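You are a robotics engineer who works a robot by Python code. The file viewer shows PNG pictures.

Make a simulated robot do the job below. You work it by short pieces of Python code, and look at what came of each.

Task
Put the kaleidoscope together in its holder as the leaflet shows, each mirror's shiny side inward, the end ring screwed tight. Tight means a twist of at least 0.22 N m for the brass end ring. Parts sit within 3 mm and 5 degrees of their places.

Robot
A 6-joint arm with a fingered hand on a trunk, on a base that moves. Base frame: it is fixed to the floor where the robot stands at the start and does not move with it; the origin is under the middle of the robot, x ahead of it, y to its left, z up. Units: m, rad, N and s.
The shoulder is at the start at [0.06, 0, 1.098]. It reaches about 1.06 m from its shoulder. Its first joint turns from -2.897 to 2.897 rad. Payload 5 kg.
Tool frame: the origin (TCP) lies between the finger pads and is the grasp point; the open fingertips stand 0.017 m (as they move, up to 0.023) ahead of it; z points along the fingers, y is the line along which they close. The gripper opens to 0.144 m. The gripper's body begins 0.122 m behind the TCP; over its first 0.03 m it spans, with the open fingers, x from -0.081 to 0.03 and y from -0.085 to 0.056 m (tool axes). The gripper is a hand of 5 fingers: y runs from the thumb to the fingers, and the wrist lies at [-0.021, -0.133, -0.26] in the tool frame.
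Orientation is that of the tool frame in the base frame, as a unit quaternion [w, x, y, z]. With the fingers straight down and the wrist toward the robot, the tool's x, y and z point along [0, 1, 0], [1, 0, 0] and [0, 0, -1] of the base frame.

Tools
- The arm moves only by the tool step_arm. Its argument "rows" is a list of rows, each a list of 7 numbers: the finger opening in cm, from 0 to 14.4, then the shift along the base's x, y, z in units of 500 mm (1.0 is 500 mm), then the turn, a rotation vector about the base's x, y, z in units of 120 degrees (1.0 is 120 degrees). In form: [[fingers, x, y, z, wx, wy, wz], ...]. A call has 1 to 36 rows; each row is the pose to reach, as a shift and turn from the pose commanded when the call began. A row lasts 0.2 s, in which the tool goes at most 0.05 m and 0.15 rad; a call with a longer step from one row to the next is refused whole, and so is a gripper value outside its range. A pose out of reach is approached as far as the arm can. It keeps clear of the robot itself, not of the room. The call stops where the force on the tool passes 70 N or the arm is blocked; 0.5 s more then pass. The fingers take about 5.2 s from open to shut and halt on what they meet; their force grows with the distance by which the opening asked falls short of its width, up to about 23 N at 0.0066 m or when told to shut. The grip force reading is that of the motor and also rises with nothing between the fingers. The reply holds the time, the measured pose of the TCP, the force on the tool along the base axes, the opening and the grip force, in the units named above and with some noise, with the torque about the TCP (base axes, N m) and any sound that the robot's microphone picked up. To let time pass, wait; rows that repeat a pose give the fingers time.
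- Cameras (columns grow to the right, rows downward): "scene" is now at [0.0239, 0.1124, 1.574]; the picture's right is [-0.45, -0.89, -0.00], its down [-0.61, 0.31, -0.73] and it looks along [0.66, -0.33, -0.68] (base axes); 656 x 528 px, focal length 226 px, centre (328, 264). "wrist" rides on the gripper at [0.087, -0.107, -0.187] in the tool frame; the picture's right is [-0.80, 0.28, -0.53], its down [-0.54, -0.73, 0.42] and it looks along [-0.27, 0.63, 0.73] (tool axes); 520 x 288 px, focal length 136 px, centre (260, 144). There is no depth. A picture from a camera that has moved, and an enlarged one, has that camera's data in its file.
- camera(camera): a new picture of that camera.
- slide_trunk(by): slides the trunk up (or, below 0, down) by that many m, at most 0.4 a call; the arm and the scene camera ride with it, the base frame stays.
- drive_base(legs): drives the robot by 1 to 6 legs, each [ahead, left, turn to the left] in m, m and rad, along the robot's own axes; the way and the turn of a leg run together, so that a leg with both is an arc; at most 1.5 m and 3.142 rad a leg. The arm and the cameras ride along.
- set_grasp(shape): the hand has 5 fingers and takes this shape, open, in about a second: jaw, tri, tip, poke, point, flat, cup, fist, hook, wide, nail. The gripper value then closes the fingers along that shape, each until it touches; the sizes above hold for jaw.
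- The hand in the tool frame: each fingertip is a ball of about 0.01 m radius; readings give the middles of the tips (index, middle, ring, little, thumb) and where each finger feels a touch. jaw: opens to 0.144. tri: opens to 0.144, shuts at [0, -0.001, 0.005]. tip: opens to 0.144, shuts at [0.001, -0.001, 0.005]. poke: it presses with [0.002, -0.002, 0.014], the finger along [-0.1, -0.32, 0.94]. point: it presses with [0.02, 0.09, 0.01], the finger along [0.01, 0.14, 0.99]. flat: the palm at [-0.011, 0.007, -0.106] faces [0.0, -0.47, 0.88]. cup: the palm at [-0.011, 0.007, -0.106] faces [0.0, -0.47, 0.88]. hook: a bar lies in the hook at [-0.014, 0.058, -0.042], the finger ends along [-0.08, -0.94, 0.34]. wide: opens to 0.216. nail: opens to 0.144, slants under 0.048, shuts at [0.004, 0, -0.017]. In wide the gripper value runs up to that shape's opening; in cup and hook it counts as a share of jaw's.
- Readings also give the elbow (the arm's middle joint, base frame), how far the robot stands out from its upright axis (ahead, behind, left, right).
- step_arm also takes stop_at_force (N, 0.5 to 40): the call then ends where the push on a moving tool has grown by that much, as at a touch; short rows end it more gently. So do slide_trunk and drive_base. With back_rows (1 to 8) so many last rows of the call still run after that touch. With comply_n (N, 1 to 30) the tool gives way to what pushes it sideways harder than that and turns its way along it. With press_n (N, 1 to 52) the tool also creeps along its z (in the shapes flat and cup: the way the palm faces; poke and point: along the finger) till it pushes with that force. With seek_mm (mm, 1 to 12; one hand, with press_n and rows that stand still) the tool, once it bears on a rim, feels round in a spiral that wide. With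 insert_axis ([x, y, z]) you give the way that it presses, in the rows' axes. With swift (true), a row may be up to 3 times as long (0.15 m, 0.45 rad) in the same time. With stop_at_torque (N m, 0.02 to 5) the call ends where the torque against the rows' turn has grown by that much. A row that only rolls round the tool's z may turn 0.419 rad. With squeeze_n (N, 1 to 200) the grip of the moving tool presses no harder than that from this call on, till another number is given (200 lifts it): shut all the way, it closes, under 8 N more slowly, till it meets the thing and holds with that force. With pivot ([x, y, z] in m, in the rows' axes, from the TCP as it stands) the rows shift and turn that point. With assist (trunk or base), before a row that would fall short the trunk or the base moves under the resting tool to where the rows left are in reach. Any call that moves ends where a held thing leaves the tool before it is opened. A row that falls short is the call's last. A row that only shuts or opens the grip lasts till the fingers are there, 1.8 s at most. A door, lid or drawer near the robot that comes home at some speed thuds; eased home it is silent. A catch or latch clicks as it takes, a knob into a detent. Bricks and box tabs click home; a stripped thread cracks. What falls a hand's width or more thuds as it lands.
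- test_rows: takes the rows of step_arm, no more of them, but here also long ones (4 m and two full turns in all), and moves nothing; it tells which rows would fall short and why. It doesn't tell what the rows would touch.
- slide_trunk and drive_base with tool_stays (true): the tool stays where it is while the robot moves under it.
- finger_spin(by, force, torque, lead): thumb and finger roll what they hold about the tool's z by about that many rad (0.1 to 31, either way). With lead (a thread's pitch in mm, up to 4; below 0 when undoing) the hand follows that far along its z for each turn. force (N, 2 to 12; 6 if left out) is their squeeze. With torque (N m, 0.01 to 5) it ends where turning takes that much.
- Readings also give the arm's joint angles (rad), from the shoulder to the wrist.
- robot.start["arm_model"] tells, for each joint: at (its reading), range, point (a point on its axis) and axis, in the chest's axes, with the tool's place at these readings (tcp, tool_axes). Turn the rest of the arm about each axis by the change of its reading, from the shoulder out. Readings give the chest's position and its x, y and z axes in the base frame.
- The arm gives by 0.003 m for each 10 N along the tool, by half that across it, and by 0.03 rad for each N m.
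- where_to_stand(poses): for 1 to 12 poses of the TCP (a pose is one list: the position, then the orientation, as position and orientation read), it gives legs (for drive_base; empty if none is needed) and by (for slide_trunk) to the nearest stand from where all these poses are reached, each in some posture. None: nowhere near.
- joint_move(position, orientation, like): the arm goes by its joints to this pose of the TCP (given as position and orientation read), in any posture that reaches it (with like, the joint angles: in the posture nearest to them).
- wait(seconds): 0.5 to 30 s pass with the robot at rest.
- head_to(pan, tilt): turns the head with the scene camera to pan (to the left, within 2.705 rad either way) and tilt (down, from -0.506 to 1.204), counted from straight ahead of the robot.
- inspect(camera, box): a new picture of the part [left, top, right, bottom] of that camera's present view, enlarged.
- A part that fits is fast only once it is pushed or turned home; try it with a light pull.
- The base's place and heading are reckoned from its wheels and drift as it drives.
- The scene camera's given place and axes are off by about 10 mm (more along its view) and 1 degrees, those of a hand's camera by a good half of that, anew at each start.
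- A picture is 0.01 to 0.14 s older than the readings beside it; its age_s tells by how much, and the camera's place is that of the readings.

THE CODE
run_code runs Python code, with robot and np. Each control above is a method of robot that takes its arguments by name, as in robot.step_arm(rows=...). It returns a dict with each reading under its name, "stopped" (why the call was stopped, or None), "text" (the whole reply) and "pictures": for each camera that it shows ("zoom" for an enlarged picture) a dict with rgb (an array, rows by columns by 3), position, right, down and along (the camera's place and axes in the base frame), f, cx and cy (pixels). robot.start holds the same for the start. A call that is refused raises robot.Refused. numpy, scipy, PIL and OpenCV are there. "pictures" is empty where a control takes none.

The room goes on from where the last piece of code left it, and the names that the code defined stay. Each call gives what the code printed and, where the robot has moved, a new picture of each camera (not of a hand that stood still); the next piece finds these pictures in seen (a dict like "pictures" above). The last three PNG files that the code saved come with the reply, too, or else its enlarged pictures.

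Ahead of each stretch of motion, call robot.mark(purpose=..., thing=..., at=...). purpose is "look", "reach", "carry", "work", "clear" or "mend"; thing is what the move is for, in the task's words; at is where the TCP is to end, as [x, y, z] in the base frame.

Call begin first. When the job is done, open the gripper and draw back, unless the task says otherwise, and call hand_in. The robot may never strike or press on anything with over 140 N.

Request:
begin()

```text
The code runs in /workdir/runs/start0.
time_s: 0.0
position: [0.2631, -0.4212, 1.1699]
orientation: [0.0, 0.707, 0.707, 0.001]
force: [0.2, -0.1, 0.1]
torque: [-0.01, 0.0, 0.02]
finger_gap: 0.1437
grip_force: 0.0
shape: jaw
fingertips: [[0.0091, 0.081, 0.0051], [-0.0155, 0.0816, 0.006], [-0.039, 0.0825, 0.0001], [-0.0611, 0.0797, -0.0255], [-0.0001, -0.0827, 0.0027]]
joint angles: [1.414, -0.014, 0.0, 1.731, 0.168, 1.625, -2.021]
elbow: [0.0644, -0.0344, 1.4522]
trunk travel left (down, up): [-0.507, 0.083]
robot x, y, heading: [-0.0008, 0.0031, -0.0]
stands out: [0.371, 0.319, 0.319, 0.509]
chest position: [-0.0009, -0.0006, 1.0974]
chest axes: [[1.0, 0.0, 0.0001], [0.0, 1.0, 0.0006], [-0.0001, -0.0006, 1.0]]
head pan, tilt: [-0.468, 0.747]
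at 0 s; pictures: scene, wrist
```

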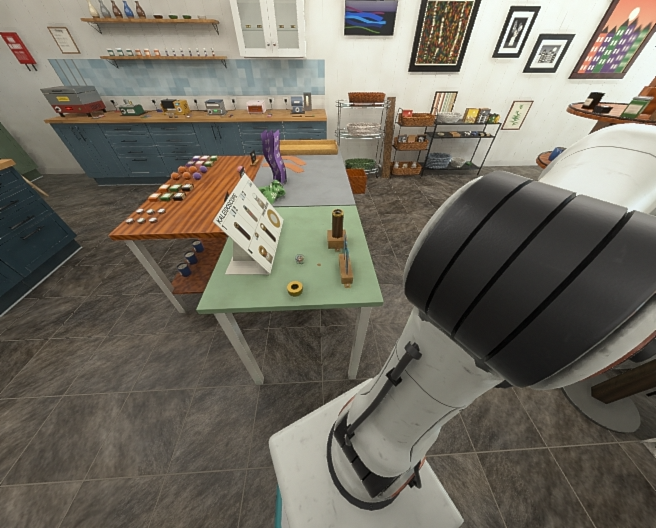

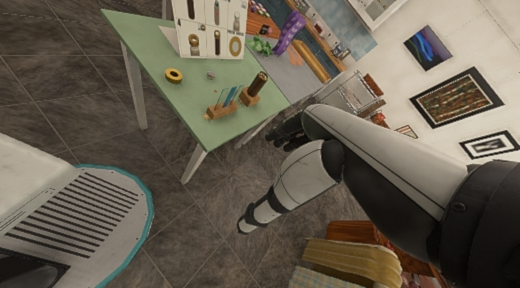

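```python
from PIL import Image
import json
print({k:v for k,v in robot.start.items() if k not in('pictures',)})
def save(p,name,scale=1):
    im=Image.fromarray(np.asarray(p['rgb']).astype(np.uint8))
    if scale!=1: im=im.resize((int(im.width*scale),int(im.height*scale)),Image.LANCZOS)
    im.save(name)
for k,p in robot.start['pictures'].items():
    print(k,{a:b for a,b in p.items() if a!='rgb'})
r=robot.inspect(camera='scene',box=[200,165,310,285]); z1=r['pictures']['zoom']; save(z1,'a.png')
print(r['text']); print(z1['rgb'].shape)
r=robot.inspect(camera='scene',box=[275,195,385,305]); z2=r['pictures']['zoom']; save(z2,'b.png')
r=robot.inspect(camera='wrist',box=[150,0,290,130]); z3=r['pictures']['zoom']; save(z3,'c.png')
```

```text
{'stopped': None, 'text': 'time_s: 0.0\nposition: [0.2631, -0.4212, 1.1699]\norientation: [0.0, 0.707, 0.707, 0.001]\nforce: [0.2, -0.1, 0.1]\ntorque: [-0.01, 0.0, 0.02]\nfinger_gap: 0.1437\ngrip_force: 0.0\nshape: jaw\nfingertips: [[0.0091, 0.081, 0.0051], [-0.0155, 0.0816, 0.006], [-0.039, 0.0825, 0.0001], [-0.0611, 0.0797, -0.0255], [-0.0001, -0.0827, 0.0027]]\njoint angles: [1.414, -0.014, 0.0, 1.731, 0.168, 1.625, -2.021]\nelbow: [0.0644, -0.0344, 1.4522]\ntrunk travel left (down, up): [-0.507, 0.083]\nrobot x, y, heading: [-0.0008, 0.0031, -0.0]\nstands out: [0.371, 0.319, 0.319, 0.509]\nchest position: [-0.0009, -0.0006, 1.0974]\nchest axes: [[1.0, 0.0, 0.0001], [0.0, 1.0, 0.0006], [-0.0001, -0.0006, 1.0]]\nhead pan, tilt: [-0.468, 0.747]', 'time_s': 0.0, 'position': [0.2631, -0.4212, 1.1699], 'orientation': [0.0, 0.707, 0.707, 0.001], 'force': [0.2, -0.1, 0.1], 'torque': [-0.01, 0.0, 0.02], 'finger_gap': 0.1437, 'grip_force': 0.0, 'shape': 'jaw', 'fingertips': [[0.0091, 0.081, 0.0051], [-0.0155, 0.0816, 0.006], [-0.039, 0.0825,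 0.0001], [-0.0611, 0.0797, -0.0255], [-0.0001, -0.0827, 0.0027]], 'joint angles': [1.414, -0.014, 0.0, 1.731, 0.168, 1.625, -2.021], 'elbow': [0.0644, -0.0344, 1.4522], 'trunk travel left (down, up)': [-0.507, 0.083], 'robot x, y, heading': [-0.0008, 0.0031, -0.0], 'stands out': [0.371, 0.319, 0.319, 0.509], 'chest position': [-0.0009, -0.0006, 1.0974], 'chest axes': [[1.0, 0.0, 0.0001], [0.0, 1.0, 0.0006], [-0.0001, -0.0006, 1.0]], 'head pan, tilt': [-0.468, 0.747], 'arm_model': {'at': [1.41424, -0.01361, 0.0, 1.73049, 0.16755, 1.62525, -2.02039], 'range': [[-2.86234, 2.86234], [-1.46608, 2.05949], [0.0, 0.0], [0.03491, 2.56563], [-2.86234, 2.86234], [-2.86234, 2.86234], [-3.00197, 3.00197]], 'point': [[0.0601, 0.0006, -0.1714], [0.0601, 0.0007, 0.0002], [0.0599, 0.0022, 0.1063], [0.0655, -0.033, 0.3545], [0.0866, -0.1669, 0.3742], [0.1297, -0.4396, 0.3337], [0.1718, -0.4396, 0.2778]], 'axis': [[-0.0001, -0.0006, -1.0], [0.9878, 0.156, -0.0002], [0.0, 0.0, 0.0], [0.9878, 0.156, -0.0002], [0.1543, -0.9773, -0.1451], [0.9238, -0.3763, 0.0701], [0.6018, -0.0006, -0.7987]], 'slides': [False, False, False, False, False, False, False], 'tcp': [0.263, -0.4185, 0.0735], 'tool_axes': [[0.0, 1.0, -0.0008], [1.0, 0.0, -0.0001], [-0.0001, -0.0008, -1.0]]}}
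scene {'position': array([0.0239, 0.1124, 1.574 ]), 'right': array([-4.504e-01, -8.928e-01, -6.000e-04]), 'down': array([-0.6064,  0.3064, -0.7338]), 'along': array([ 0.6553, -0.3301, -0.6794]), 'f': 225.5, 'cx': 328.0, 'cy': 264.0, 'age_s': 0.117}
wrist {'position': array([ 0.1563, -0.3331,  1.3572]), 'right': array([ 0.2836, -0.7966,  0.5339]), 'down': array([-0.7254, -0.5423, -0.4237]), 'along': array([ 0.6272, -0.2672, -0.7317]), 'f': 135.9, 'cx': 260.0, 'cy': 144.0, 'age_s': 0.121}
4.40 times; it has an f, cx and cy of its own
(528, 656, 3)
at 0 s; pictures: a.png, b.png, c.png
```

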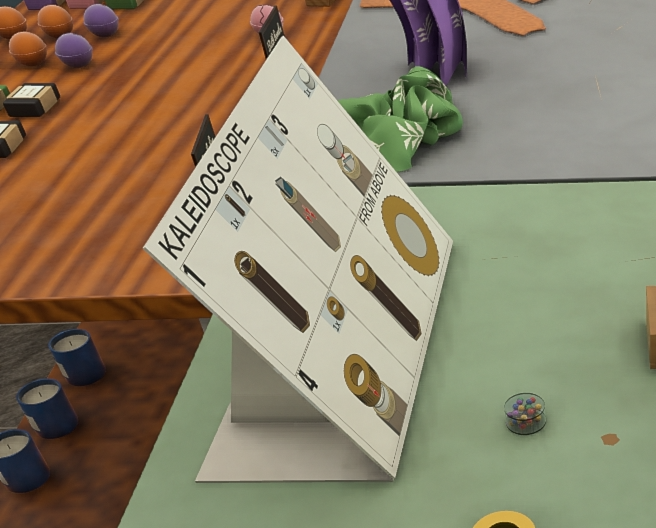

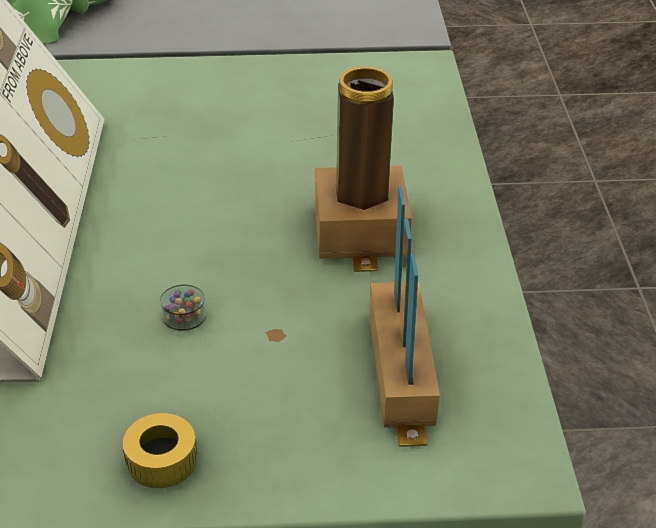

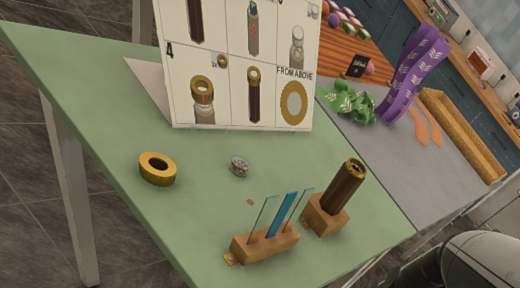

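```python
import cv2
def zoom(cam,box,name=None,scale=1):
    r=robot.inspect(camera=cam,box=box); z=r['pictures']['zoom']
    if name: save(z,name,scale)
    return z
za=zoom('scene',[205,170,295,250]);zb=zoom('scene',[205,200,295,280])
print({a:b for a,b in za.items() if a!='rgb'})
print({a:b for a,b in z1.items() if a!='rgb'})
# rectify leaflet
src=np.float32([[143,247],[283,36],[453,241],[394,478]])
def conv(pt,pa,pb):
    return [(pt[0]-pa['cx'])/pa['f']*pb['f']+pb['cx'],(pt[1]-pa['cy'])/pa['f']*pb['f']+pb['cy']]
W,H=1200,1100
dst=np.float32([[0,0],[W,0],[W,H],[0,H]])
outs=[]
for z in (za,zb):
    M=cv2.getPerspectiveTransform(np.float32([conv(p,z1,z) for p in src]),dst)
    outs.append(cv2.warpPerspective(z['rgb'],M,(W,H),flags=cv2.INTER_CUBIC).astype(float))
m=[(o.sum(2,keepdims=True)>0) for o in outs]
o=(outs[0]+outs[1])/np.maximum(1,m[0]*1+m[1]*1)
Image.fromarray(o.astype(np.uint8)).save('a.png')
zc=zoom('wrist',[195,65,282,125],'b.png',2)
zd=zoom('wrist',[165,0,252,60],'c.png',2)
```

```text
{'position': array([0.0239, 0.1124, 1.574 ]), 'right': array([-4.504e-01, -8.928e-01, -6.000e-04]), 'down': array([-0.6064,  0.3064, -0.7338]), 'along': array([ 0.6553, -0.3301, -0.6794]), 'f': 1488.4, 'cx': 842.8, 'cy': 620.4, 'age_s': 0.117}
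{'position': array([0.0239, 0.1124, 1.574 ]), 'right': array([-4.504e-01, -8.928e-01, -6.000e-04]), 'down': array([-0.6064,  0.3064, -0.7338]), 'along': array([ 0.6553, -0.3301, -0.6794]), 'f': 992.3, 'cx': 649.2, 'cy': 435.6, 'age_s': 0.117}
at 0 s; pictures: a.png, b.png, c.png
```

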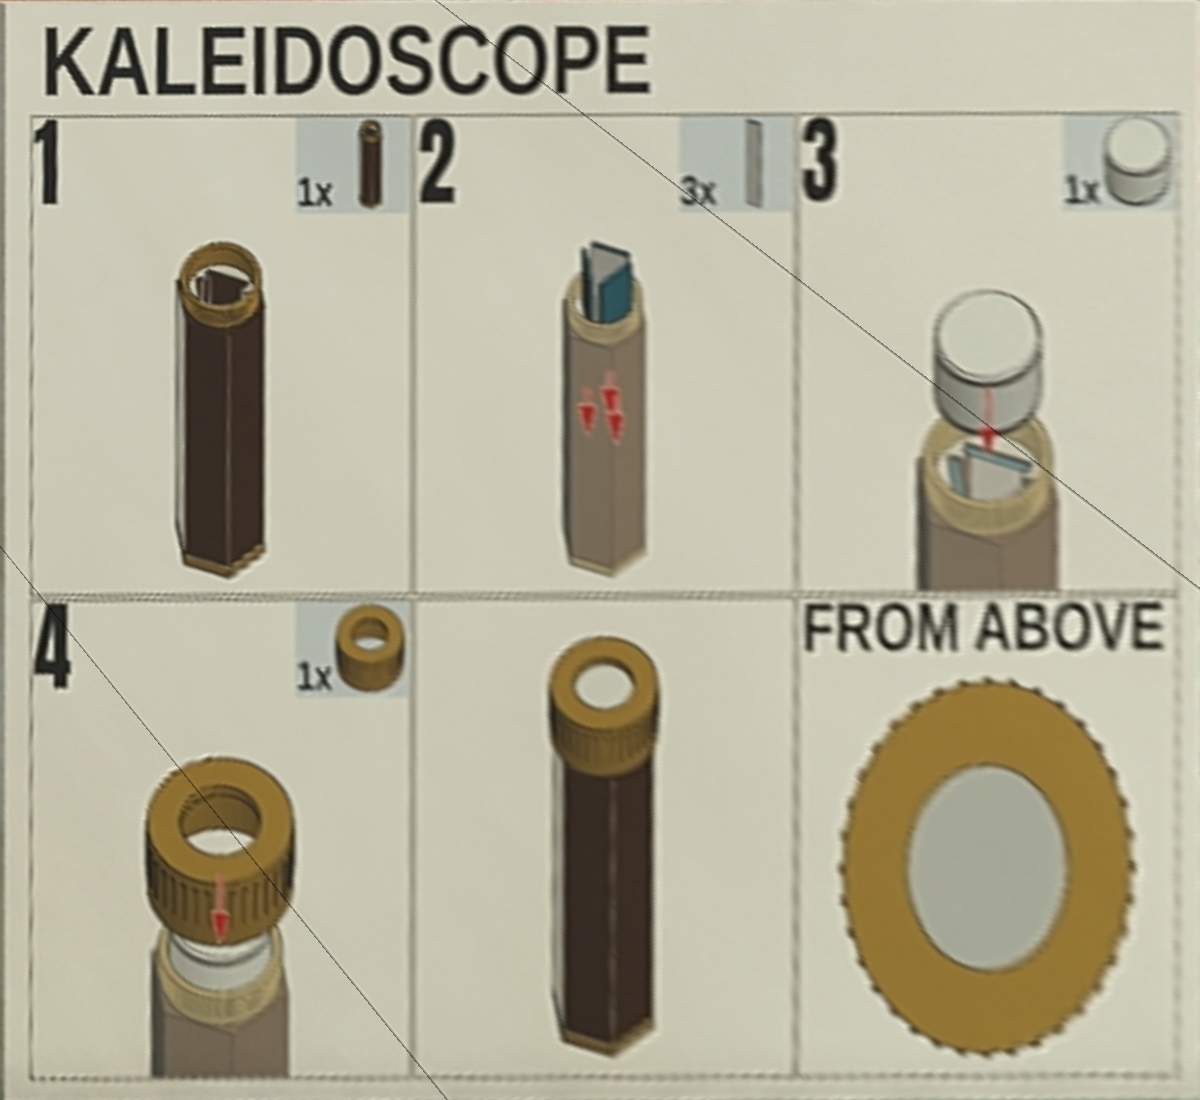

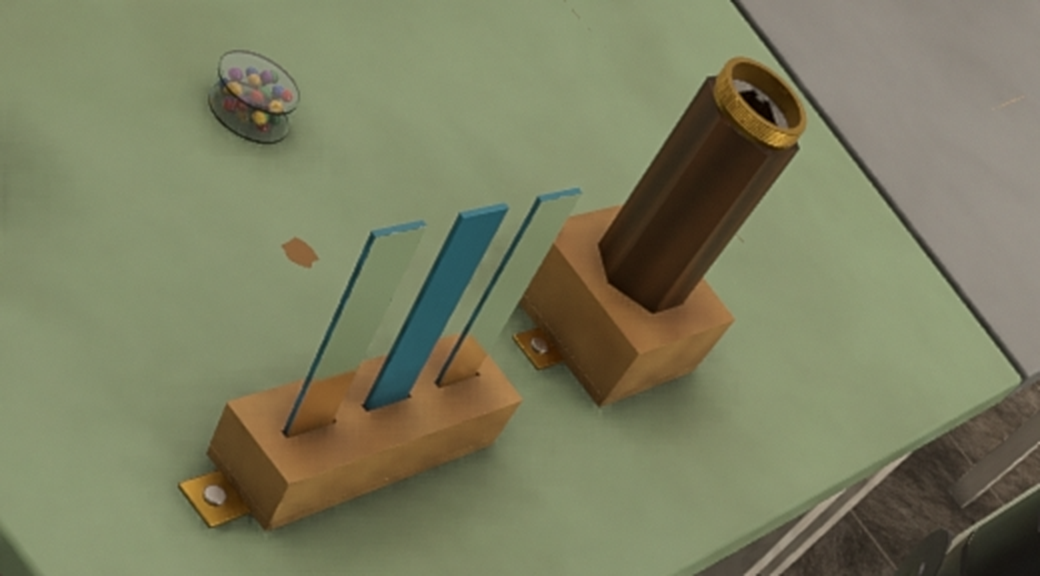

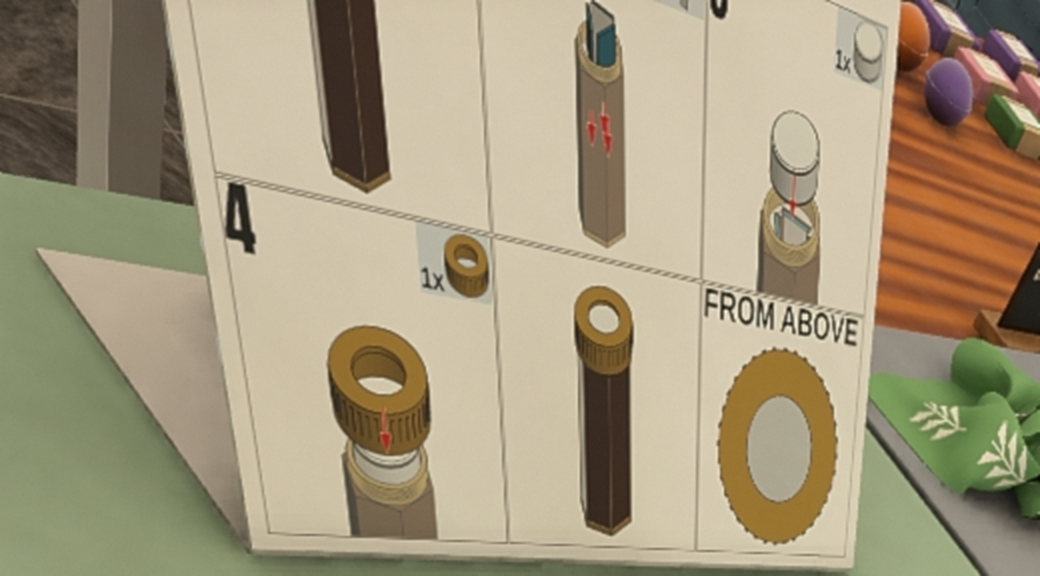

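```python
zs=zoom('scene',[290,205,399,293],'a.png',2)
zw=zc
print({a:b for a,b in zs.items() if a!='rgb'});print({a:b for a,b in zw.items() if a!='rgb'})
zt=zoom('scene',[326,203,350,223],'b.png',1.5)
zt2=zoom('wrist',[250,68,276,84],'c.png',2)
print({a:b for a,b in zt.items() if a!='rgb'});print({a:b for a,b in zt2.items() if a!='rgb'})
```

```text
{'position': array([0.0239, 0.1124, 1.574 ]), 'right': array([-4.504e-01, -8.928e-01, -6.000e-04]), 'down': array([-0.6064,  0.3064, -0.7338]), 'along': array([ 0.6553, -0.3301, -0.6794]), 'f': 1353.1, 'cx': 229.0, 'cy': 354.0, 'age_s': 0.117}
{'position': array([ 0.1563, -0.3331,  1.3572]), 'right': array([ 0.2836, -0.7966,  0.5339]), 'down': array([-0.7254, -0.5423, -0.4237]), 'along': array([ 0.6272, -0.2672, -0.7317]), 'f': 652.2, 'cx': 363.2, 'cy': 379.2, 'age_s': 0.121}
{'position': array([0.0239, 0.1124, 1.574 ]), 'right': array([-4.504e-01, -8.928e-01, -6.000e-04]), 'down': array([-0.6064,  0.3064, -0.7338]), 'along': array([ 0.6553, -0.3301, -0.6794]), 'f': 3608.3, 'cx': 168.0, 'cy': 1080.0, 'age_s': 0.117}
{'position': array([ 0.1563, -0.3331,  1.3572]), 'right': array([ 0.2836, -0.7966,  0.5339]), 'down': array([-0.7254, -0.5423, -0.4237]), 'along': array([ 0.6272, -0.2672, -0.7317]), 'f': 2174.1, 'cx': 212.0, 'cy': 1232.0, 'age_s': 0.121}
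at 0 s; pictures: a.png, b.png, c.png
```

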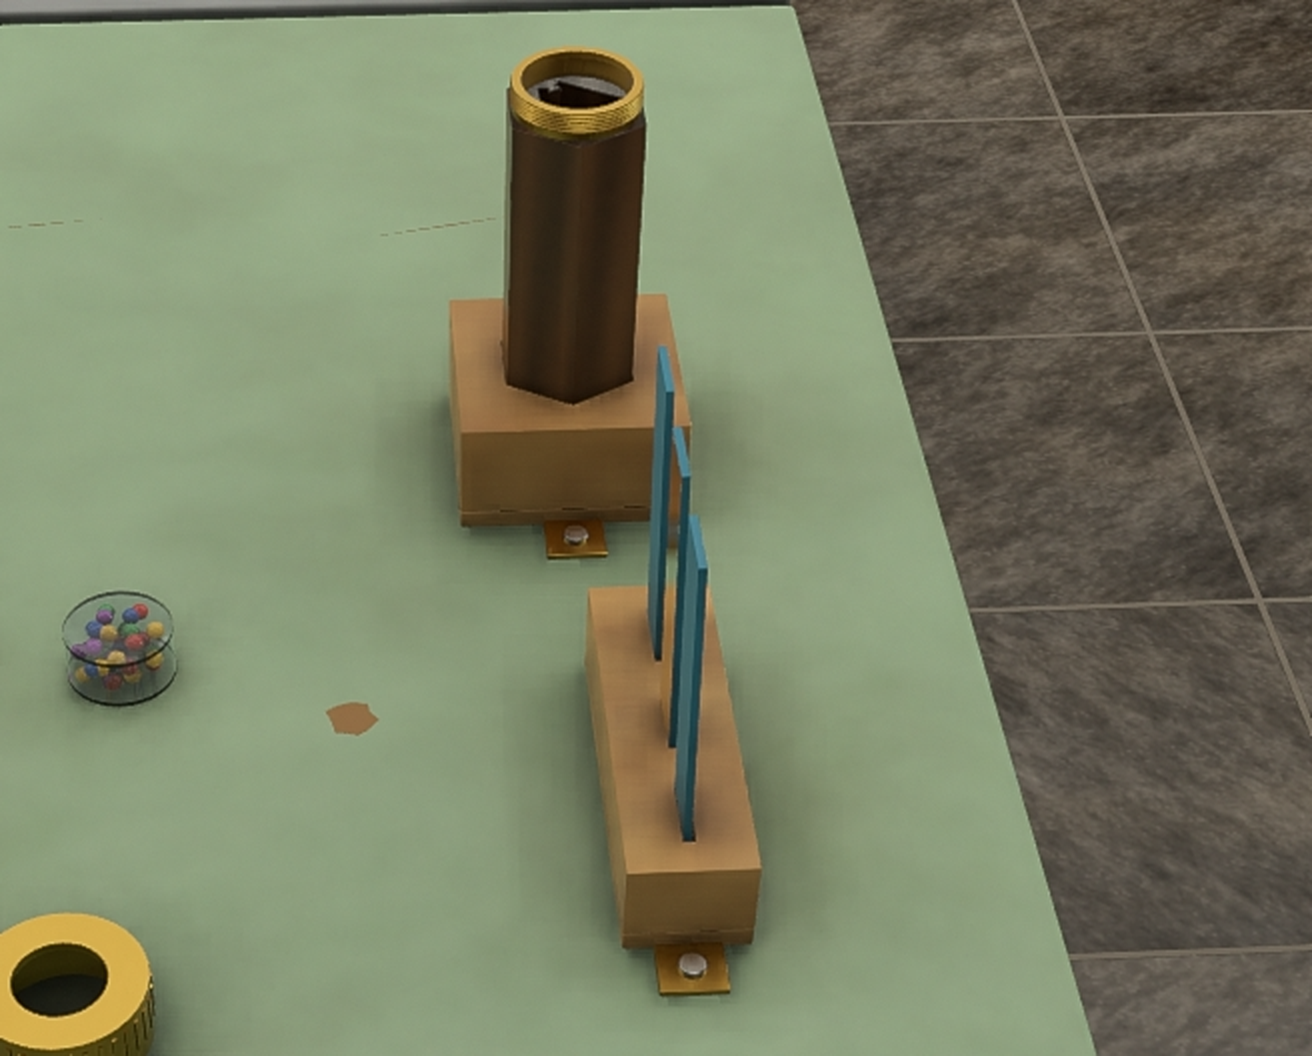

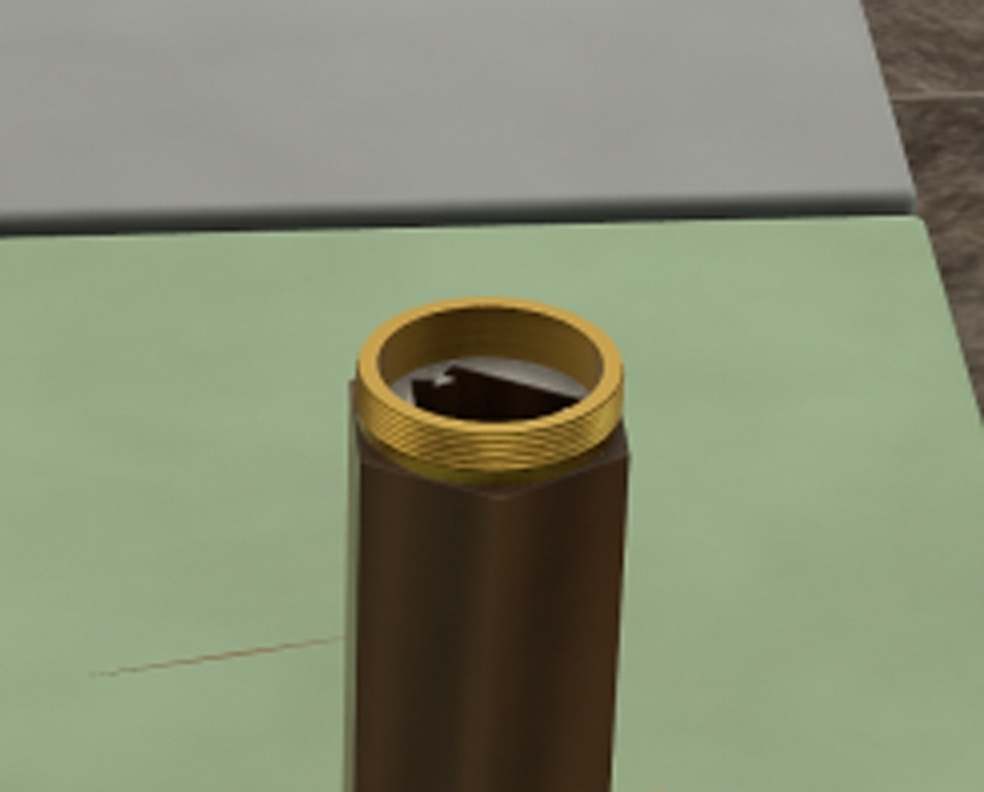

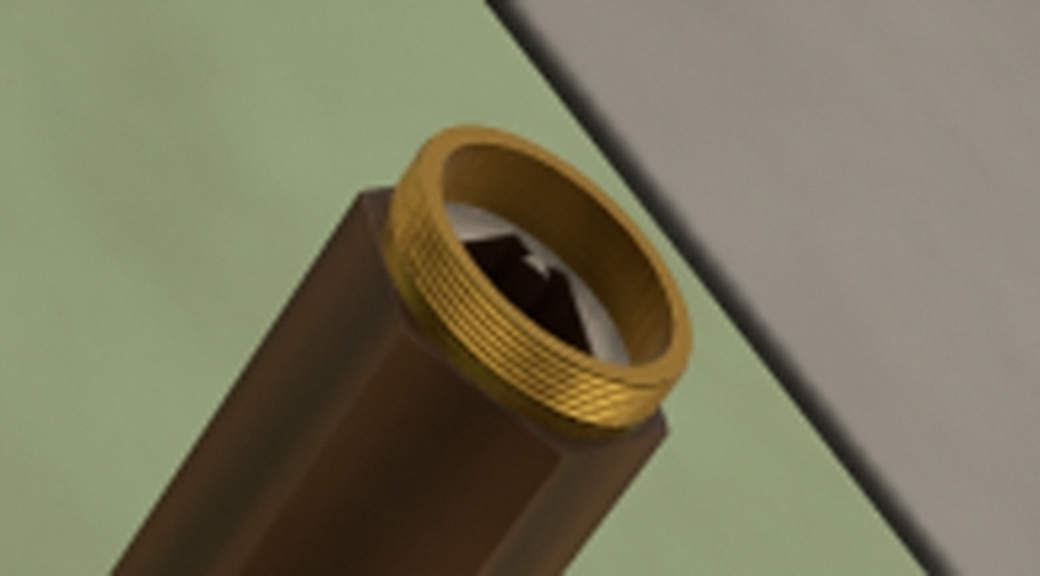

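```python
np.set_printoptions(precision=4,suppress=True,linewidth=160)
def ray(p,uv,s=1):
    u,v=uv[0]/s,uv[1]/s
    d=np.array(p['along'])+np.array(p['right'])*(u-p['cx'])/p['f']+np.array(p['down'])*(v-p['cy'])/p['f']
    return np.array(p['position'],float),d/np.linalg.norm(d)
def tri(*rays):
    A=np.zeros((3,3));b=np.zeros(3)
    for o,d in rays:
        M=np.eye(3)-np.outer(d,d);A+=M;b+=M@o
    x=np.linalg.solve(A,b)
    return x,[np.linalg.norm(np.cross(x-o,d)) for o,d in rays]
def onz(p,uv,z,s=1):
    o,d=ray(p,uv,s);return o+d*(z-o[2])/d[2]
def proj(p,X,s=1):
    d=np.asarray(X)-np.array(p['position'])
    return np.stack([(d@p['right'])/(d@p['along'])*p['f']+p['cx'],(d@p['down'])/(d@p['along'])*p['f']+p['cy']],-1)*s
C0={'screwR':((693,963),(214,495)),'screwH':((576,534),(539,345)),'H_nr':((691,425),(638,353)),'H_fr':((667,295),(733,320)),
'R_nl':((626,871),(229,404)),'R_nr':((760,868),(288,481)),'R_fr':((708,587),(521,399)),'R_fl':((588,589),(470,335)),
'R_nrb':((753,943),(268,530)),
'tube':((577,80),(761,96)),'tabl':((793,7),(1022,378)),'stain':((352,718),(299,252)),
'm1n':((703,568),(372,234)),'m1f':((695,517),(424,224)),'m2n':((686,475),(460,215)),'m2f':((678,428),(506,206)),'m3n':((669,391),(538,199)),'m3f':((662,347),(580,190)),'cell':((118,627),(259,82))}
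P0={}
for k,(a,b) in C0.items():
    x,e=tri(ray(zs,a,2),ray(zw,b,2));P0[k]=x;print(k,x,np.round(e[0],4))
x,e=tri(ray(z2,(159,440)),ray(z3,(157,165)));print('ring',x,e);P0['ring']=x
for n,uv in dict(nl=(197,309),nr=(383,302),fr=(362,206)).items(): print(n,onz(robot.start['pictures']['scene'],uv,P0['stain'][2]))
print('leaflet',onz(z1,(394,478),P0['stain'][2]),onz(z1,(453,241),P0['stain'][2]),onz(z1,(197,481),P0['stain'][2]))
```

```text
screwR [ 0.5444 -0.2435  0.8662] 0.0065
screwH [ 0.771  -0.3201  0.8614] 0.0092
H_nr [ 0.7629 -0.3669  0.9062] 0.0097
H_fr [ 0.8495 -0.4053  0.9037] 0.0106
R_nl [ 0.5687 -0.229   0.8956] 0.0071
R_nr [ 0.5461 -0.2684  0.9006] 0.0063
R_fr [ 0.6836 -0.329   0.8968] 0.0081
R_fl [ 0.7076 -0.29    0.8914] 0.009
R_nrb [ 0.5473 -0.2697  0.8616] 0.0057
tube [ 0.829  -0.3445  1.0327] 0.0115
tabl [ 1.1274 -0.6461  0.8466] 0.0121
stain [ 0.7199 -0.1942  0.8551] 0.0078
m1n [ 0.5726 -0.2525  1.0181] 0.0079
m1f [ 0.5966 -0.2635  1.0175] 0.0079
m2n [ 0.6157 -0.2712  1.0178] 0.0086
m2f [ 0.6401 -0.2821  1.017 ] 0.0086
m3n [ 0.6598 -0.2901  1.0162] 0.0091
m3f [ 0.6844 -0.3012  1.0159] 0.0088
cell [ 0.7887 -0.126   0.8743] 0.0083
ring [ 0.6243 -0.041   0.8786] [np.float64(0.0073071416446338746), np.float64(0.0073071416446338815)]
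nl [0.7171 0.3299 0.8551]
nr [ 0.4207 -0.3318  0.8551]
fr [ 1.1129 -0.6838  0.8551]
leaflet [0.7779 0.024  0.8551] [ 1.1832 -0.1745  0.8551] [0.864  0.204  0.8551]
at 0 s; pictures: none, as the robot has not moved
```

```python
from scipy.spatial.transform import Rotation as Rot
from scipy.optimize import least_squares
S0=robot.start['pictures']['scene'];W0=robot.start['pictures']['wrist']
def topview(p,z,xr=(-0.8,1.6),yr=(-1.8,0.6),res=0.004):
    xs=np.arange(xr[1],xr[0],-res);ys=np.arange(yr[1],yr[0],-res)
    X,Y=np.meshgrid(xs,ys,indexing='ij');Pw=np.stack([X,Y,np.full_like(X,z)],-1)
    uv=proj(p,Pw).astype(np.float32)-0.5
    bad=((Pw-p['position'])@p['along'])<=0.01;uv[bad]=-10
    return cv2.remap(p['rgb'],uv[...,0],uv[...,1],cv2.INTER_CUBIC)
def grid(im,xr=(-0.8,1.6),yr=(-1.8,0.6),res=0.004):
    im=im.copy()
    for x in np.arange(-0.8,1.61,0.4):
        r=int((xr[1]-x)/res);cv2.line(im,(0,r),(im.shape[1],r),(255,255,0),1);cv2.putText(im,'%.1f'%x,(2,r-2),0,0.4,(255,0,0))
    for y in np.arange(-1.6,0.61,0.4):
        c=int((yr[1]-y)/res);cv2.line(im,(c,0),(c,im.shape[0]),(255,255,0),1);cv2.putText(im,'%.1f'%y,(c+2,12),0,0.4,(255,0,0))
    return im
Image.fromarray(np.hstack([grid(topview(S0,0)),grid(topview(W0,0))])).save('a.png')
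Image.fromarray(np.hstack([grid(topview(S0,0.86)),grid(topview(W0,0.28))])).save('b.png')
def Ryaw(a):
    # tool z down, tool y along azimuth a (deg)
    a=np.radians(a);y=np.array([np.cos(a),np.sin(a),0]);z=np.array([0,0,-1.]);return np.stack([np.cross(y,z),y,z],1)
def quat(R):
    q=Rot.from_matrix(R).as_quat();return [q[3],q[0],q[1],q[2]]
def Rq(q): return Rot.from_quat([q[1],q[2],q[3],q[0]]).as_matrix()
for yaws in ([67,7,-53],[67,127,187]):
    poses=[[0.585,-0.258,1.01]+quat(Ryaw(67)),[0.67,-0.295,1.2]+quat(Ryaw(67))]
    for a in yaws:
        poses+=[[0.83,-0.345,1.21]+quat(Ryaw(a)),[0.83,-0.345,1.04]+quat(Ryaw(a))]
    poses+=[[0.79,-0.126,0.875]+quat(Ryaw(30)),[0.624,-0.04,0.875]+quat(Ryaw(30))]
    print(robot.where_to_stand(poses=[list(map(float,p)) for p in poses])['text'])
```

```text
legs: [[0.45, -0.675, 0.0]]
by: 0.0
legs: [[0.525, -0.675, 0.0]]
by: 0.0
at 0 s; pictures: scene, wrist, a.png, b.png
```

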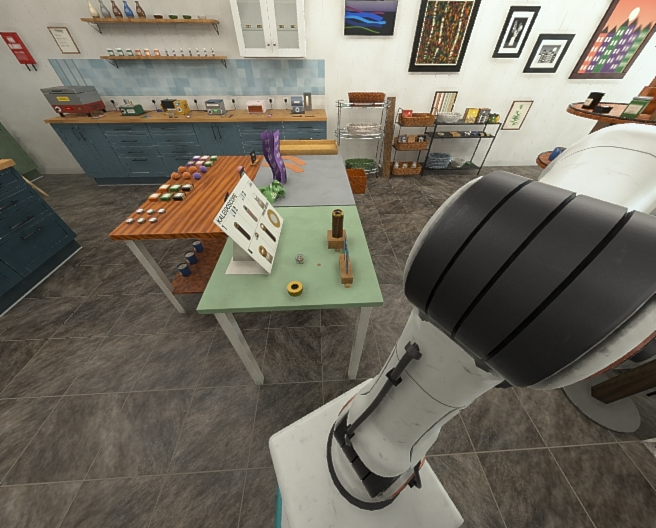

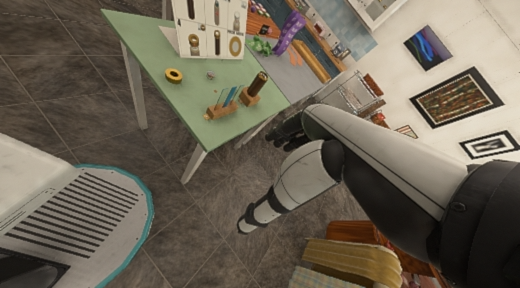

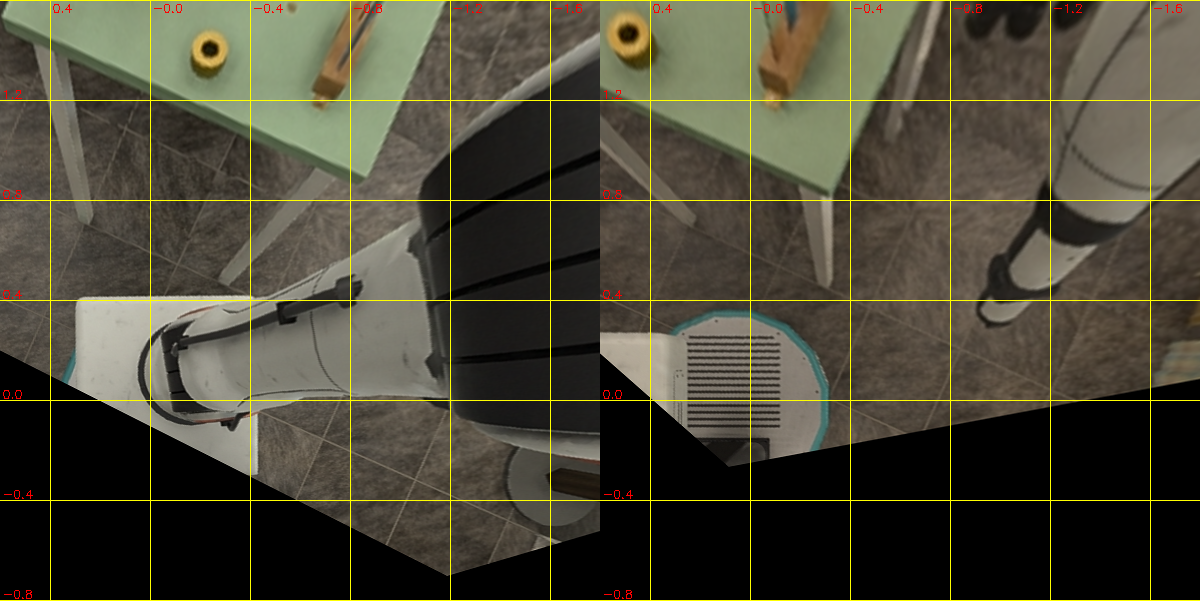

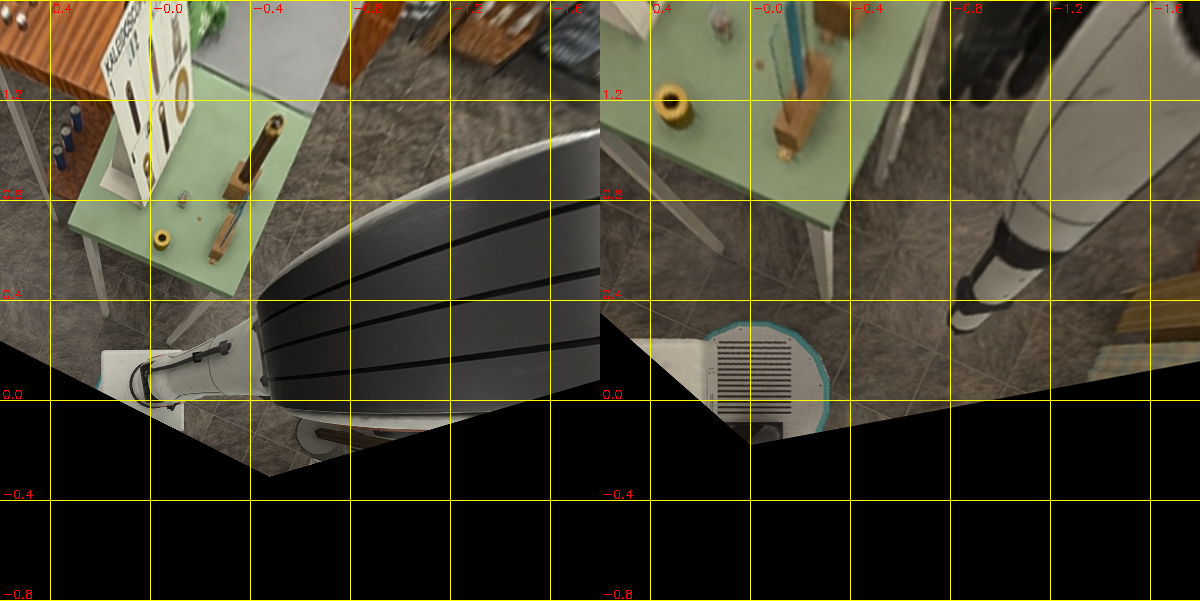

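```python
AM=robot.start['arm_model']
q0=np.array(AM['at']);PT=np.array(AM['point']);AX=np.array(AM['axis']);RG=np.array(AM['range'])
T0=np.array(AM['tcp']);R0=np.array(AM['tool_axes']).T
J=[0,1,3,4,5,6]
def fk(q,full=False):
    R=np.eye(3);t=np.zeros(3);pts={}
    for j in J:
        pts[j]=R@PT[j]+t
        Rj=Rot.from_rotvec(AX[j]/np.linalg.norm(AX[j])*(q[j]-q0[j])).as_matrix()
        t=t+R@(PT[j]-Rj@PT[j]);R=R@Rj
    return (R@T0+t,R@R0,pts) if full else (R@T0+t,R@R0)
def ik(p,R,chest,qi,head=0):
    Rz=Rot.from_euler('z',head).as_matrix()
    pl=Rz.T@(np.array(p)-chest);Rl=Rz.T@R
    def f(x):
        q=np.zeros(7);q[J]=x;a,b=fk(q)
        return np.r_[a-pl,0.3*Rot.from_matrix(b@Rl.T).as_rotvec()]
    s=least_squares(f,np.array(qi)[J]);q=np.zeros(7);q[J]=s.x
    return q,np.linalg.norm(s.fun)
for chest in (np.array([0.47,-0.77,1.0974]),):
    q=q0.copy()
    p0=chest+T0;p1=np.array([0.672,-0.295,1.1])
    for s in np.linspace(0,1,11):
        az=np.radians(-64+s*(77+64));rr=0.466+s*0.02
        p=chest+[0.06+rr*np.cos(az),rr*np.sin(az),0.07]
        q,e=ik(p,Ryaw(67*s),chest,q);print(round(s,1),p,q,round(e,4))
    qq=q.copy()
    for nm,p in (('m1',[0.585,-0.258,1.01]),('m1up',[0.585,-0.258,1.2]),('cell',[0.79,-0.126,0.875]),('ring',[0.624,-0.04,0.875])):
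        print(nm,*ik(p,Ryaw(67),chest,qq))
    for z in (1.2,1.04):
      for rng in (range(67,200,30),range(67,-70,-30)):
        q=qq.copy()
        for a in rng:
            q,e=ik([0.83,-0.345,z],Ryaw(a),chest,q);print(z,a,q,round(e,4))
```

```text
0.0 [ 0.7343 -1.1888  1.1674] [ 1.4117 -0.011   0.      1.7362  0.1728  1.6154 -2.019 ] 0.0
0.1 [ 0.8314 -1.128   1.1674] [ 1.162  -0.0547  0.      1.7827  0.2083  1.5099 -1.871 ] 0.0
0.2 [ 0.9112 -1.0449  1.1674] [ 0.9067 -0.0976  0.      1.8268  0.2305  1.4054 -1.7162] 0.0
0.3 [ 0.9686 -0.9445  1.1674] [ 0.6452 -0.1388  0.      1.8676  0.2369  1.303  -1.5519] 0.0
0.4 [ 0.9998 -0.8327  1.1674] [ 0.3771 -0.1773  0.      1.9043  0.2241  1.2043 -1.3747] 0.0
0.5 [ 1.0029 -0.7161  1.1674] [ 0.1024 -0.2119  0.      1.9362  0.1879  1.1123 -1.1815] 0.0
0.6 [ 0.9774 -0.6018  1.1674] [-0.179  -0.2412  0.      1.9625  0.1242  1.0311 -0.9696] 0.0
0.7 [ 0.9246 -0.4967  1.1674] [-0.4662 -0.2641  0.      1.9824  0.0299  0.9661 -0.7384] 0.0
0.8 [ 0.8475 -0.4073  1.1674] [-0.7583 -0.2794  0.      1.9955 -0.094   0.9237 -0.4914] 0.0
0.9 [ 0.7505 -0.3391  1.1674] [-1.0536 -0.2862  0.      2.0012 -0.2405  0.9092 -0.2381] 0.0
1.0 [ 0.6393 -0.2965  1.1674] [-1.3501 -0.284   0.      1.9992 -0.3968  0.9251  0.008 ] 0.0
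m1 [-1.5122 -0.0779  0.      2.2036 -0.6209  0.5148  0.5956] 2.4452691547332304e-09
m1up [-1.5122 -0.1984  0.      1.8442 -0.5433  1.0464  0.1634] 1.558353575585706e-14
cell [-1.1531  0.5715  0.      1.7113 -0.0146  0.2456 -0.1204] 1.0815186915863105e-08
ring [-1.4687  0.6685  0.      1.5472 -0.6483  0.4032  0.6592] 1.0359613386672087e-09
1.2 67 [-0.8313 -0.1536  0.      1.8019 -0.0196  1.042  -0.7185] 0.0
1.2 97 [-0.7176 -0.0102  0.      1.655   0.1844  1.3748 -1.5074] 0.0
1.2 127 [-0.694   0.1894  0.      1.4212  0.0725  1.8255 -2.1308] 0.0
1.2 157 [-0.7376  0.3986  0.      1.1407 -0.269   2.3493 -2.7795] 0.0
1.2 187 [-0.8212  0.528   0.      0.9568 -1.0985  3.1416 -3.8591] 0.0123
1.2 67 [-0.8313 -0.1536  0.      1.8019 -0.0196  1.042  -0.7185] 0.0
1.2 37 [-1.0082 -0.1823  0.      1.8291 -0.5582  1.0514  0.1863] 0.0
1.2 7 [-1.1565 -0.081   0.      1.7297 -0.993   1.4111  0.7708] 0.0
1.2 -23 [-1.2168  0.102   0.      1.5276 -1.2475  1.8841  1.0421] 0.0
1.2 -53 [-1.1978  0.3114  0.      1.2618 -1.4949  2.4208  1.1047] 0.0
1.04 67 [-0.8314 -0.0709  0.      2.1167  0.2654  0.5966 -0.7948] 0.0
1.04 97 [-0.7177  0.0673  0.      1.9647  0.4581  0.9957 -1.6588] 0.0
1.04 127 [-0.6941  0.2505  0.      1.7368  0.2848  1.4373 -2.2077] 0.0
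1.04 157 [-0.7377  0.4301  0.      1.4868 -0.0129  1.8626 -2.7086] 0.0
1.04 187 [-0.8212  0.5738  0.      1.27   -0.4065  2.2619 -3.2678] 0.0
1.04 67 [-0.8314 -0.0709  0.      2.1167  0.2654  0.5966 -0.7948] 0.0
1.04 37 [-1.0083 -0.0993  0.      2.1457 -0.5963  0.6064  0.5274] 0.0
1.04 7 [-1.1566 -0.0002  0.      2.041  -1.0106  1.0298  1.1772] 0.0
1.04 -23 [-1.2168  0.1715  0.      1.8384 -1.116   1.4852  1.4515] 0.0
1.04 -53 [-1.1979  0.357   0.      1.5913 -1.1525  1.9087  1.6141] 0.0
at 0 s; pictures: none, as the robot has not moved
```

```python
def segd(a,b,c,d):
    s=np.linspace(0,1,30)[:,None];A=a+s*(b-a);B=c+s*(d-c)
    return np.min(np.linalg.norm(A[:,None]-B[None],axis=2))
tdir=np.array([0.92,-0.39,0]);ndir=np.array([0.39,0.92,0])
tube=np.array([0.83,-0.345,1.03])
for s_ in (0.5,0.6,0.7):
  for hd in (-0.3,0,0.4):
    chest=s_*tdir-0.51*ndir+[0,0,1.0974];Rz=Rot.from_euler('z',hd).as_matrix()
    out=[];j5=[]
    az=np.arctan2(tube[1]-chest[1]-0.15,tube[0]-chest[0])+0.3
    cams=[chest+Rz@[-0.047,0.149,0.477]+0.08*np.array([np.cos(az),np.sin(az),0]),chest+Rz@[0,0.125,0.477]+0.028*np.array([np.cos(az),np.sin(az),0])]
    for z in (1.18,1.05):
        q=np.array([-0.83+hd,-0.15,0,1.8,0,1.04,-0.72])
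        for a in (67,37,7,-23,-53):
            q,e=ik([0.83,-0.345,z],Ryaw(a),chest,q,hd)
            if a in(37,-23):continue
            p,R,pts=fk(q,True);L=[chest+Rz@x for x in (pts[1],pts[3],pts[4],pts[5],pts[6],p+R@[-0.02,-0.02,-0.1])]
            out.append([round(min(segd(c,tube,L[i],L[i+1]) for i in range(4)),2) for c in cams]);j5.append(round(q[5],2))
    print(s_,hd,chest[:2],np.array(out).T.tolist(),np.array(j5))
```

```text
0.5 -0.3 [ 0.2611 -0.6642] [[0.18, 0.11, 0.06, 0.15, 0.08, 0.05], [0.13, 0.08, 0.03, 0.13, 0.06, 0.02]] [1.23 1.09 2.05 0.92 0.76 1.71]
0.5 0 [ 0.2611 -0.6642] [[0.17, 0.12, 0.08, 0.16, 0.09, 0.06], [0.14, 0.09, 0.05, 0.13, 0.07, 0.04]] [1.24 1.07 2.01 0.93 0.73 1.67]
0.5 0.4 [ 0.2611 -0.6642] [[0.15, 0.12, 0.07, 0.15, 0.1, 0.06], [0.12, 0.09, 0.05, 0.12, 0.08, 0.05]] [1.27 1.04 1.96 0.96 0.7  1.63]
0.6 -0.3 [ 0.3531 -0.7032] [[0.17, 0.09, 0.06, 0.13, 0.05, 0.04], [0.12, 0.06, 0.03, 0.12, 0.04, 0.02]] [1.1  1.17 2.15 0.78 0.86 1.79]
0.6 0 [ 0.3531 -0.7032] [[0.17, 0.11, 0.08, 0.14, 0.07, 0.06], [0.13, 0.08, 0.05, 0.13, 0.05, 0.04]] [1.12 1.16 2.11 0.79 0.84 1.76]
0.6 0.4 [ 0.3531 -0.7032] [[0.16, 0.12, 0.08, 0.15, 0.08, 0.07], [0.13, 0.09, 0.06, 0.13, 0.07, 0.05]] [1.14 1.13 2.07 0.82 0.8  1.72]
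0.7 -0.3 [ 0.4451 -0.7422] [[0.15, 0.07, 0.05, 0.11, 0.03, 0.03], [0.11, 0.04, 0.02, 0.1, 0.01, 0.01]] [1.01 1.31 2.3  0.65 1.   1.9 ]
0.7 0 [ 0.4451 -0.7422] [[0.16, 0.09, 0.07, 0.12, 0.05, 0.05], [0.12, 0.06, 0.04, 0.11, 0.03, 0.03]] [1.02 1.3  2.26 0.67 0.99 1.87]
0.7 0.4 [ 0.4451 -0.7422] [[0.16, 0.11, 0.09, 0.13, 0.06, 0.07], [0.13, 0.08, 0.06, 0.12, 0.05, 0.05]] [1.04 1.28 2.21 0.69 0.96 1.83]
at 0 s; pictures: none, as the robot has not moved
```

```python
zs_ring0=zoom('scene',[260,230,369,318]);zw_ring0=zoom('wrist',[150,50,237,98]);zw_all0=zoom('wrist',[198,68,285,116])
robot.mark(purpose='reach',thing='mirrors in the rack (stand at the table)',at=[0.666,-1.027,1.17])
r=robot.drive_base(legs=[[0.06,-0.54,0],[0.2276,-0.177,0.25]]);print(r['text'])
robot.mark(purpose='look',thing='kaleidoscope parts',at=r['position'])
r=robot.head_to(pan=0.4,tilt=0.85);print(r['text'])
```

```text
time_s: 5.0
position: [0.673, -1.0444, 1.1703]
orientation: [0.0, 0.615, 0.788, 0.0]
force: [-0.4, -0.1, -0.2]
torque: [0.02, 0.0, 0.03]
finger_gap: 0.1439
grip_force: 0.0
shape: jaw
fingertips: [[0.0091, 0.081, 0.0051], [-0.0155, 0.0816, 0.006], [-0.039, 0.0825, 0.0001], [-0.0611, 0.0797, -0.0255], [-0.0001, -0.0827, 0.0027]]
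joint angles: [1.414, -0.012, 0.0, 1.73, 0.168, 1.625, -2.019]
elbow: [0.3872, -0.7175, 1.4529]
trunk travel left (down, up): [-0.507, 0.083]
robot x, y, heading: [0.3125, -0.6977, 0.24]
stands out: [0.371, 0.319, 0.319, 0.509]
chest position: [0.3148, -0.7, 1.0981]
chest axes: [[0.9704, 0.2414, 0.0001], [-0.2414, 0.9704, 0.0007], [0.0001, -0.0007, 1.0]]
head pan, tilt: [-0.468, 0.747]
time_s: 6.6
position: [0.6729, -1.0444, 1.1703]
orientation: [0.0, 0.615, 0.788, 0.0]
force: [0.0, 0.6, 0.3]
torque: [0.01, 0.02, 0.01]
finger_gap: 0.1439
grip_force: 0.1
shape: jaw
fingertips: [[0.0091, 0.081, 0.0051], [-0.0155, 0.0816, 0.006], [-0.039, 0.0825, 0.0001], [-0.0611, 0.0797, -0.0255], [-0.0001, -0.0827, 0.0027]]
joint angles: [1.414, -0.012, 0.0, 1.73, 0.168, 1.625, -2.019]
elbow: [0.3872, -0.7175, 1.4529]
trunk travel left (down, up): [-0.507, 0.083]
robot x, y, heading: [0.3126, -0.6977, 0.24]
stands out: [0.371, 0.319, 0.319, 0.509]
chest position: [0.3148, -0.7, 1.0981]
chest axes: [[0.9705, 0.2411, 0.0001], [-0.2411, 0.9705, 0.0006], [0.0001, -0.0006, 1.0]]
head pan, tilt: [0.4, 0.85]
at 7 s; pictures: scene, wrist, 015_zoom.png, 016_zoom.png, 017_zoom.png
```

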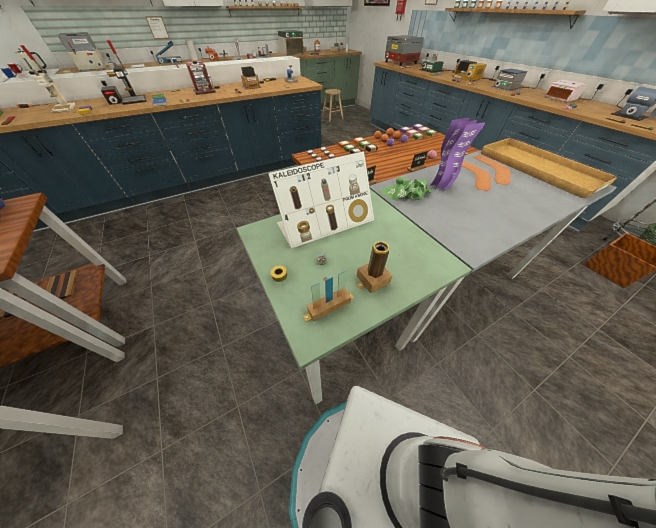

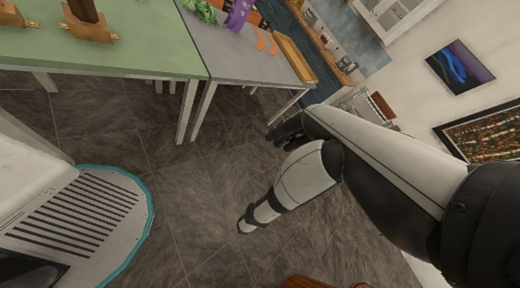

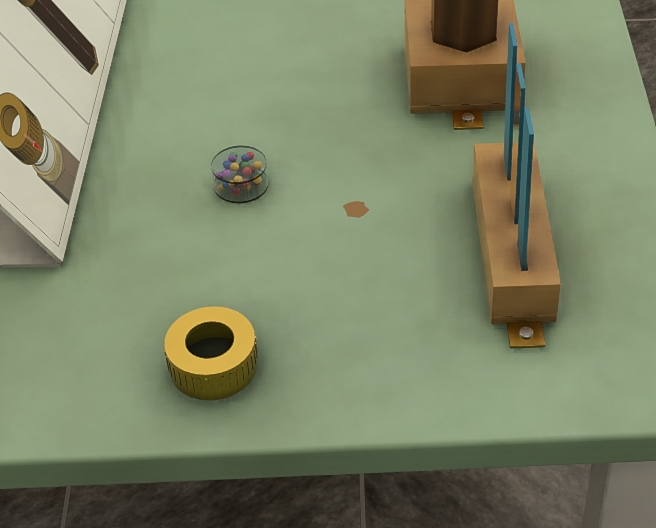

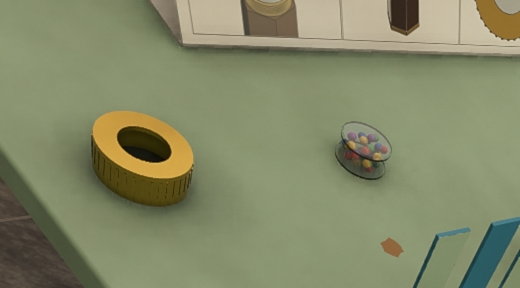

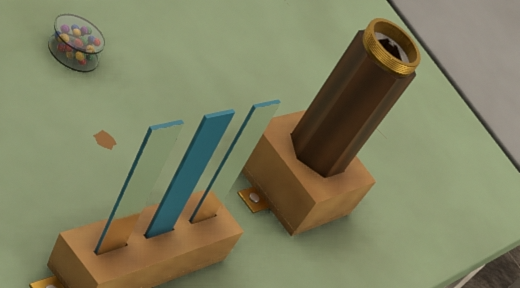

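```python
S1=seen['scene'];W1=seen['wrist'];st1=r
print({a:b for a,b in S1.items() if a!='rgb'})
s1a=zoom('scene',[295,237,404,325],'a.png',2)
s1b=zoom('scene',[255,205,364,293])
s1l=zoom('scene',[265,152,377,250],'b.png',2)
w1a=zoom('wrist',[45,0,132,48],'c.png',2)
w1b=zoom('wrist',[0,0,87,48]);w1c=zoom('wrist',[160,50,247,98])
s1c=zoom('scene',[400,225,509,313]);s1d=zoom('scene',[260,325,369,413])
```

```text
{'position': array([ 0.2905, -0.5108,  1.5645]), 'right': array([ 0.5996, -0.8003, -0.0006]), 'down': array([-0.6017, -0.4503, -0.6598]), 'along': array([ 0.5278,  0.3959, -0.7515]), 'f': 225.5, 'cx': 328.0, 'cy': 264.0, 'age_s': 0.13}
at 7 s; pictures: a.png, b.png, c.png
```

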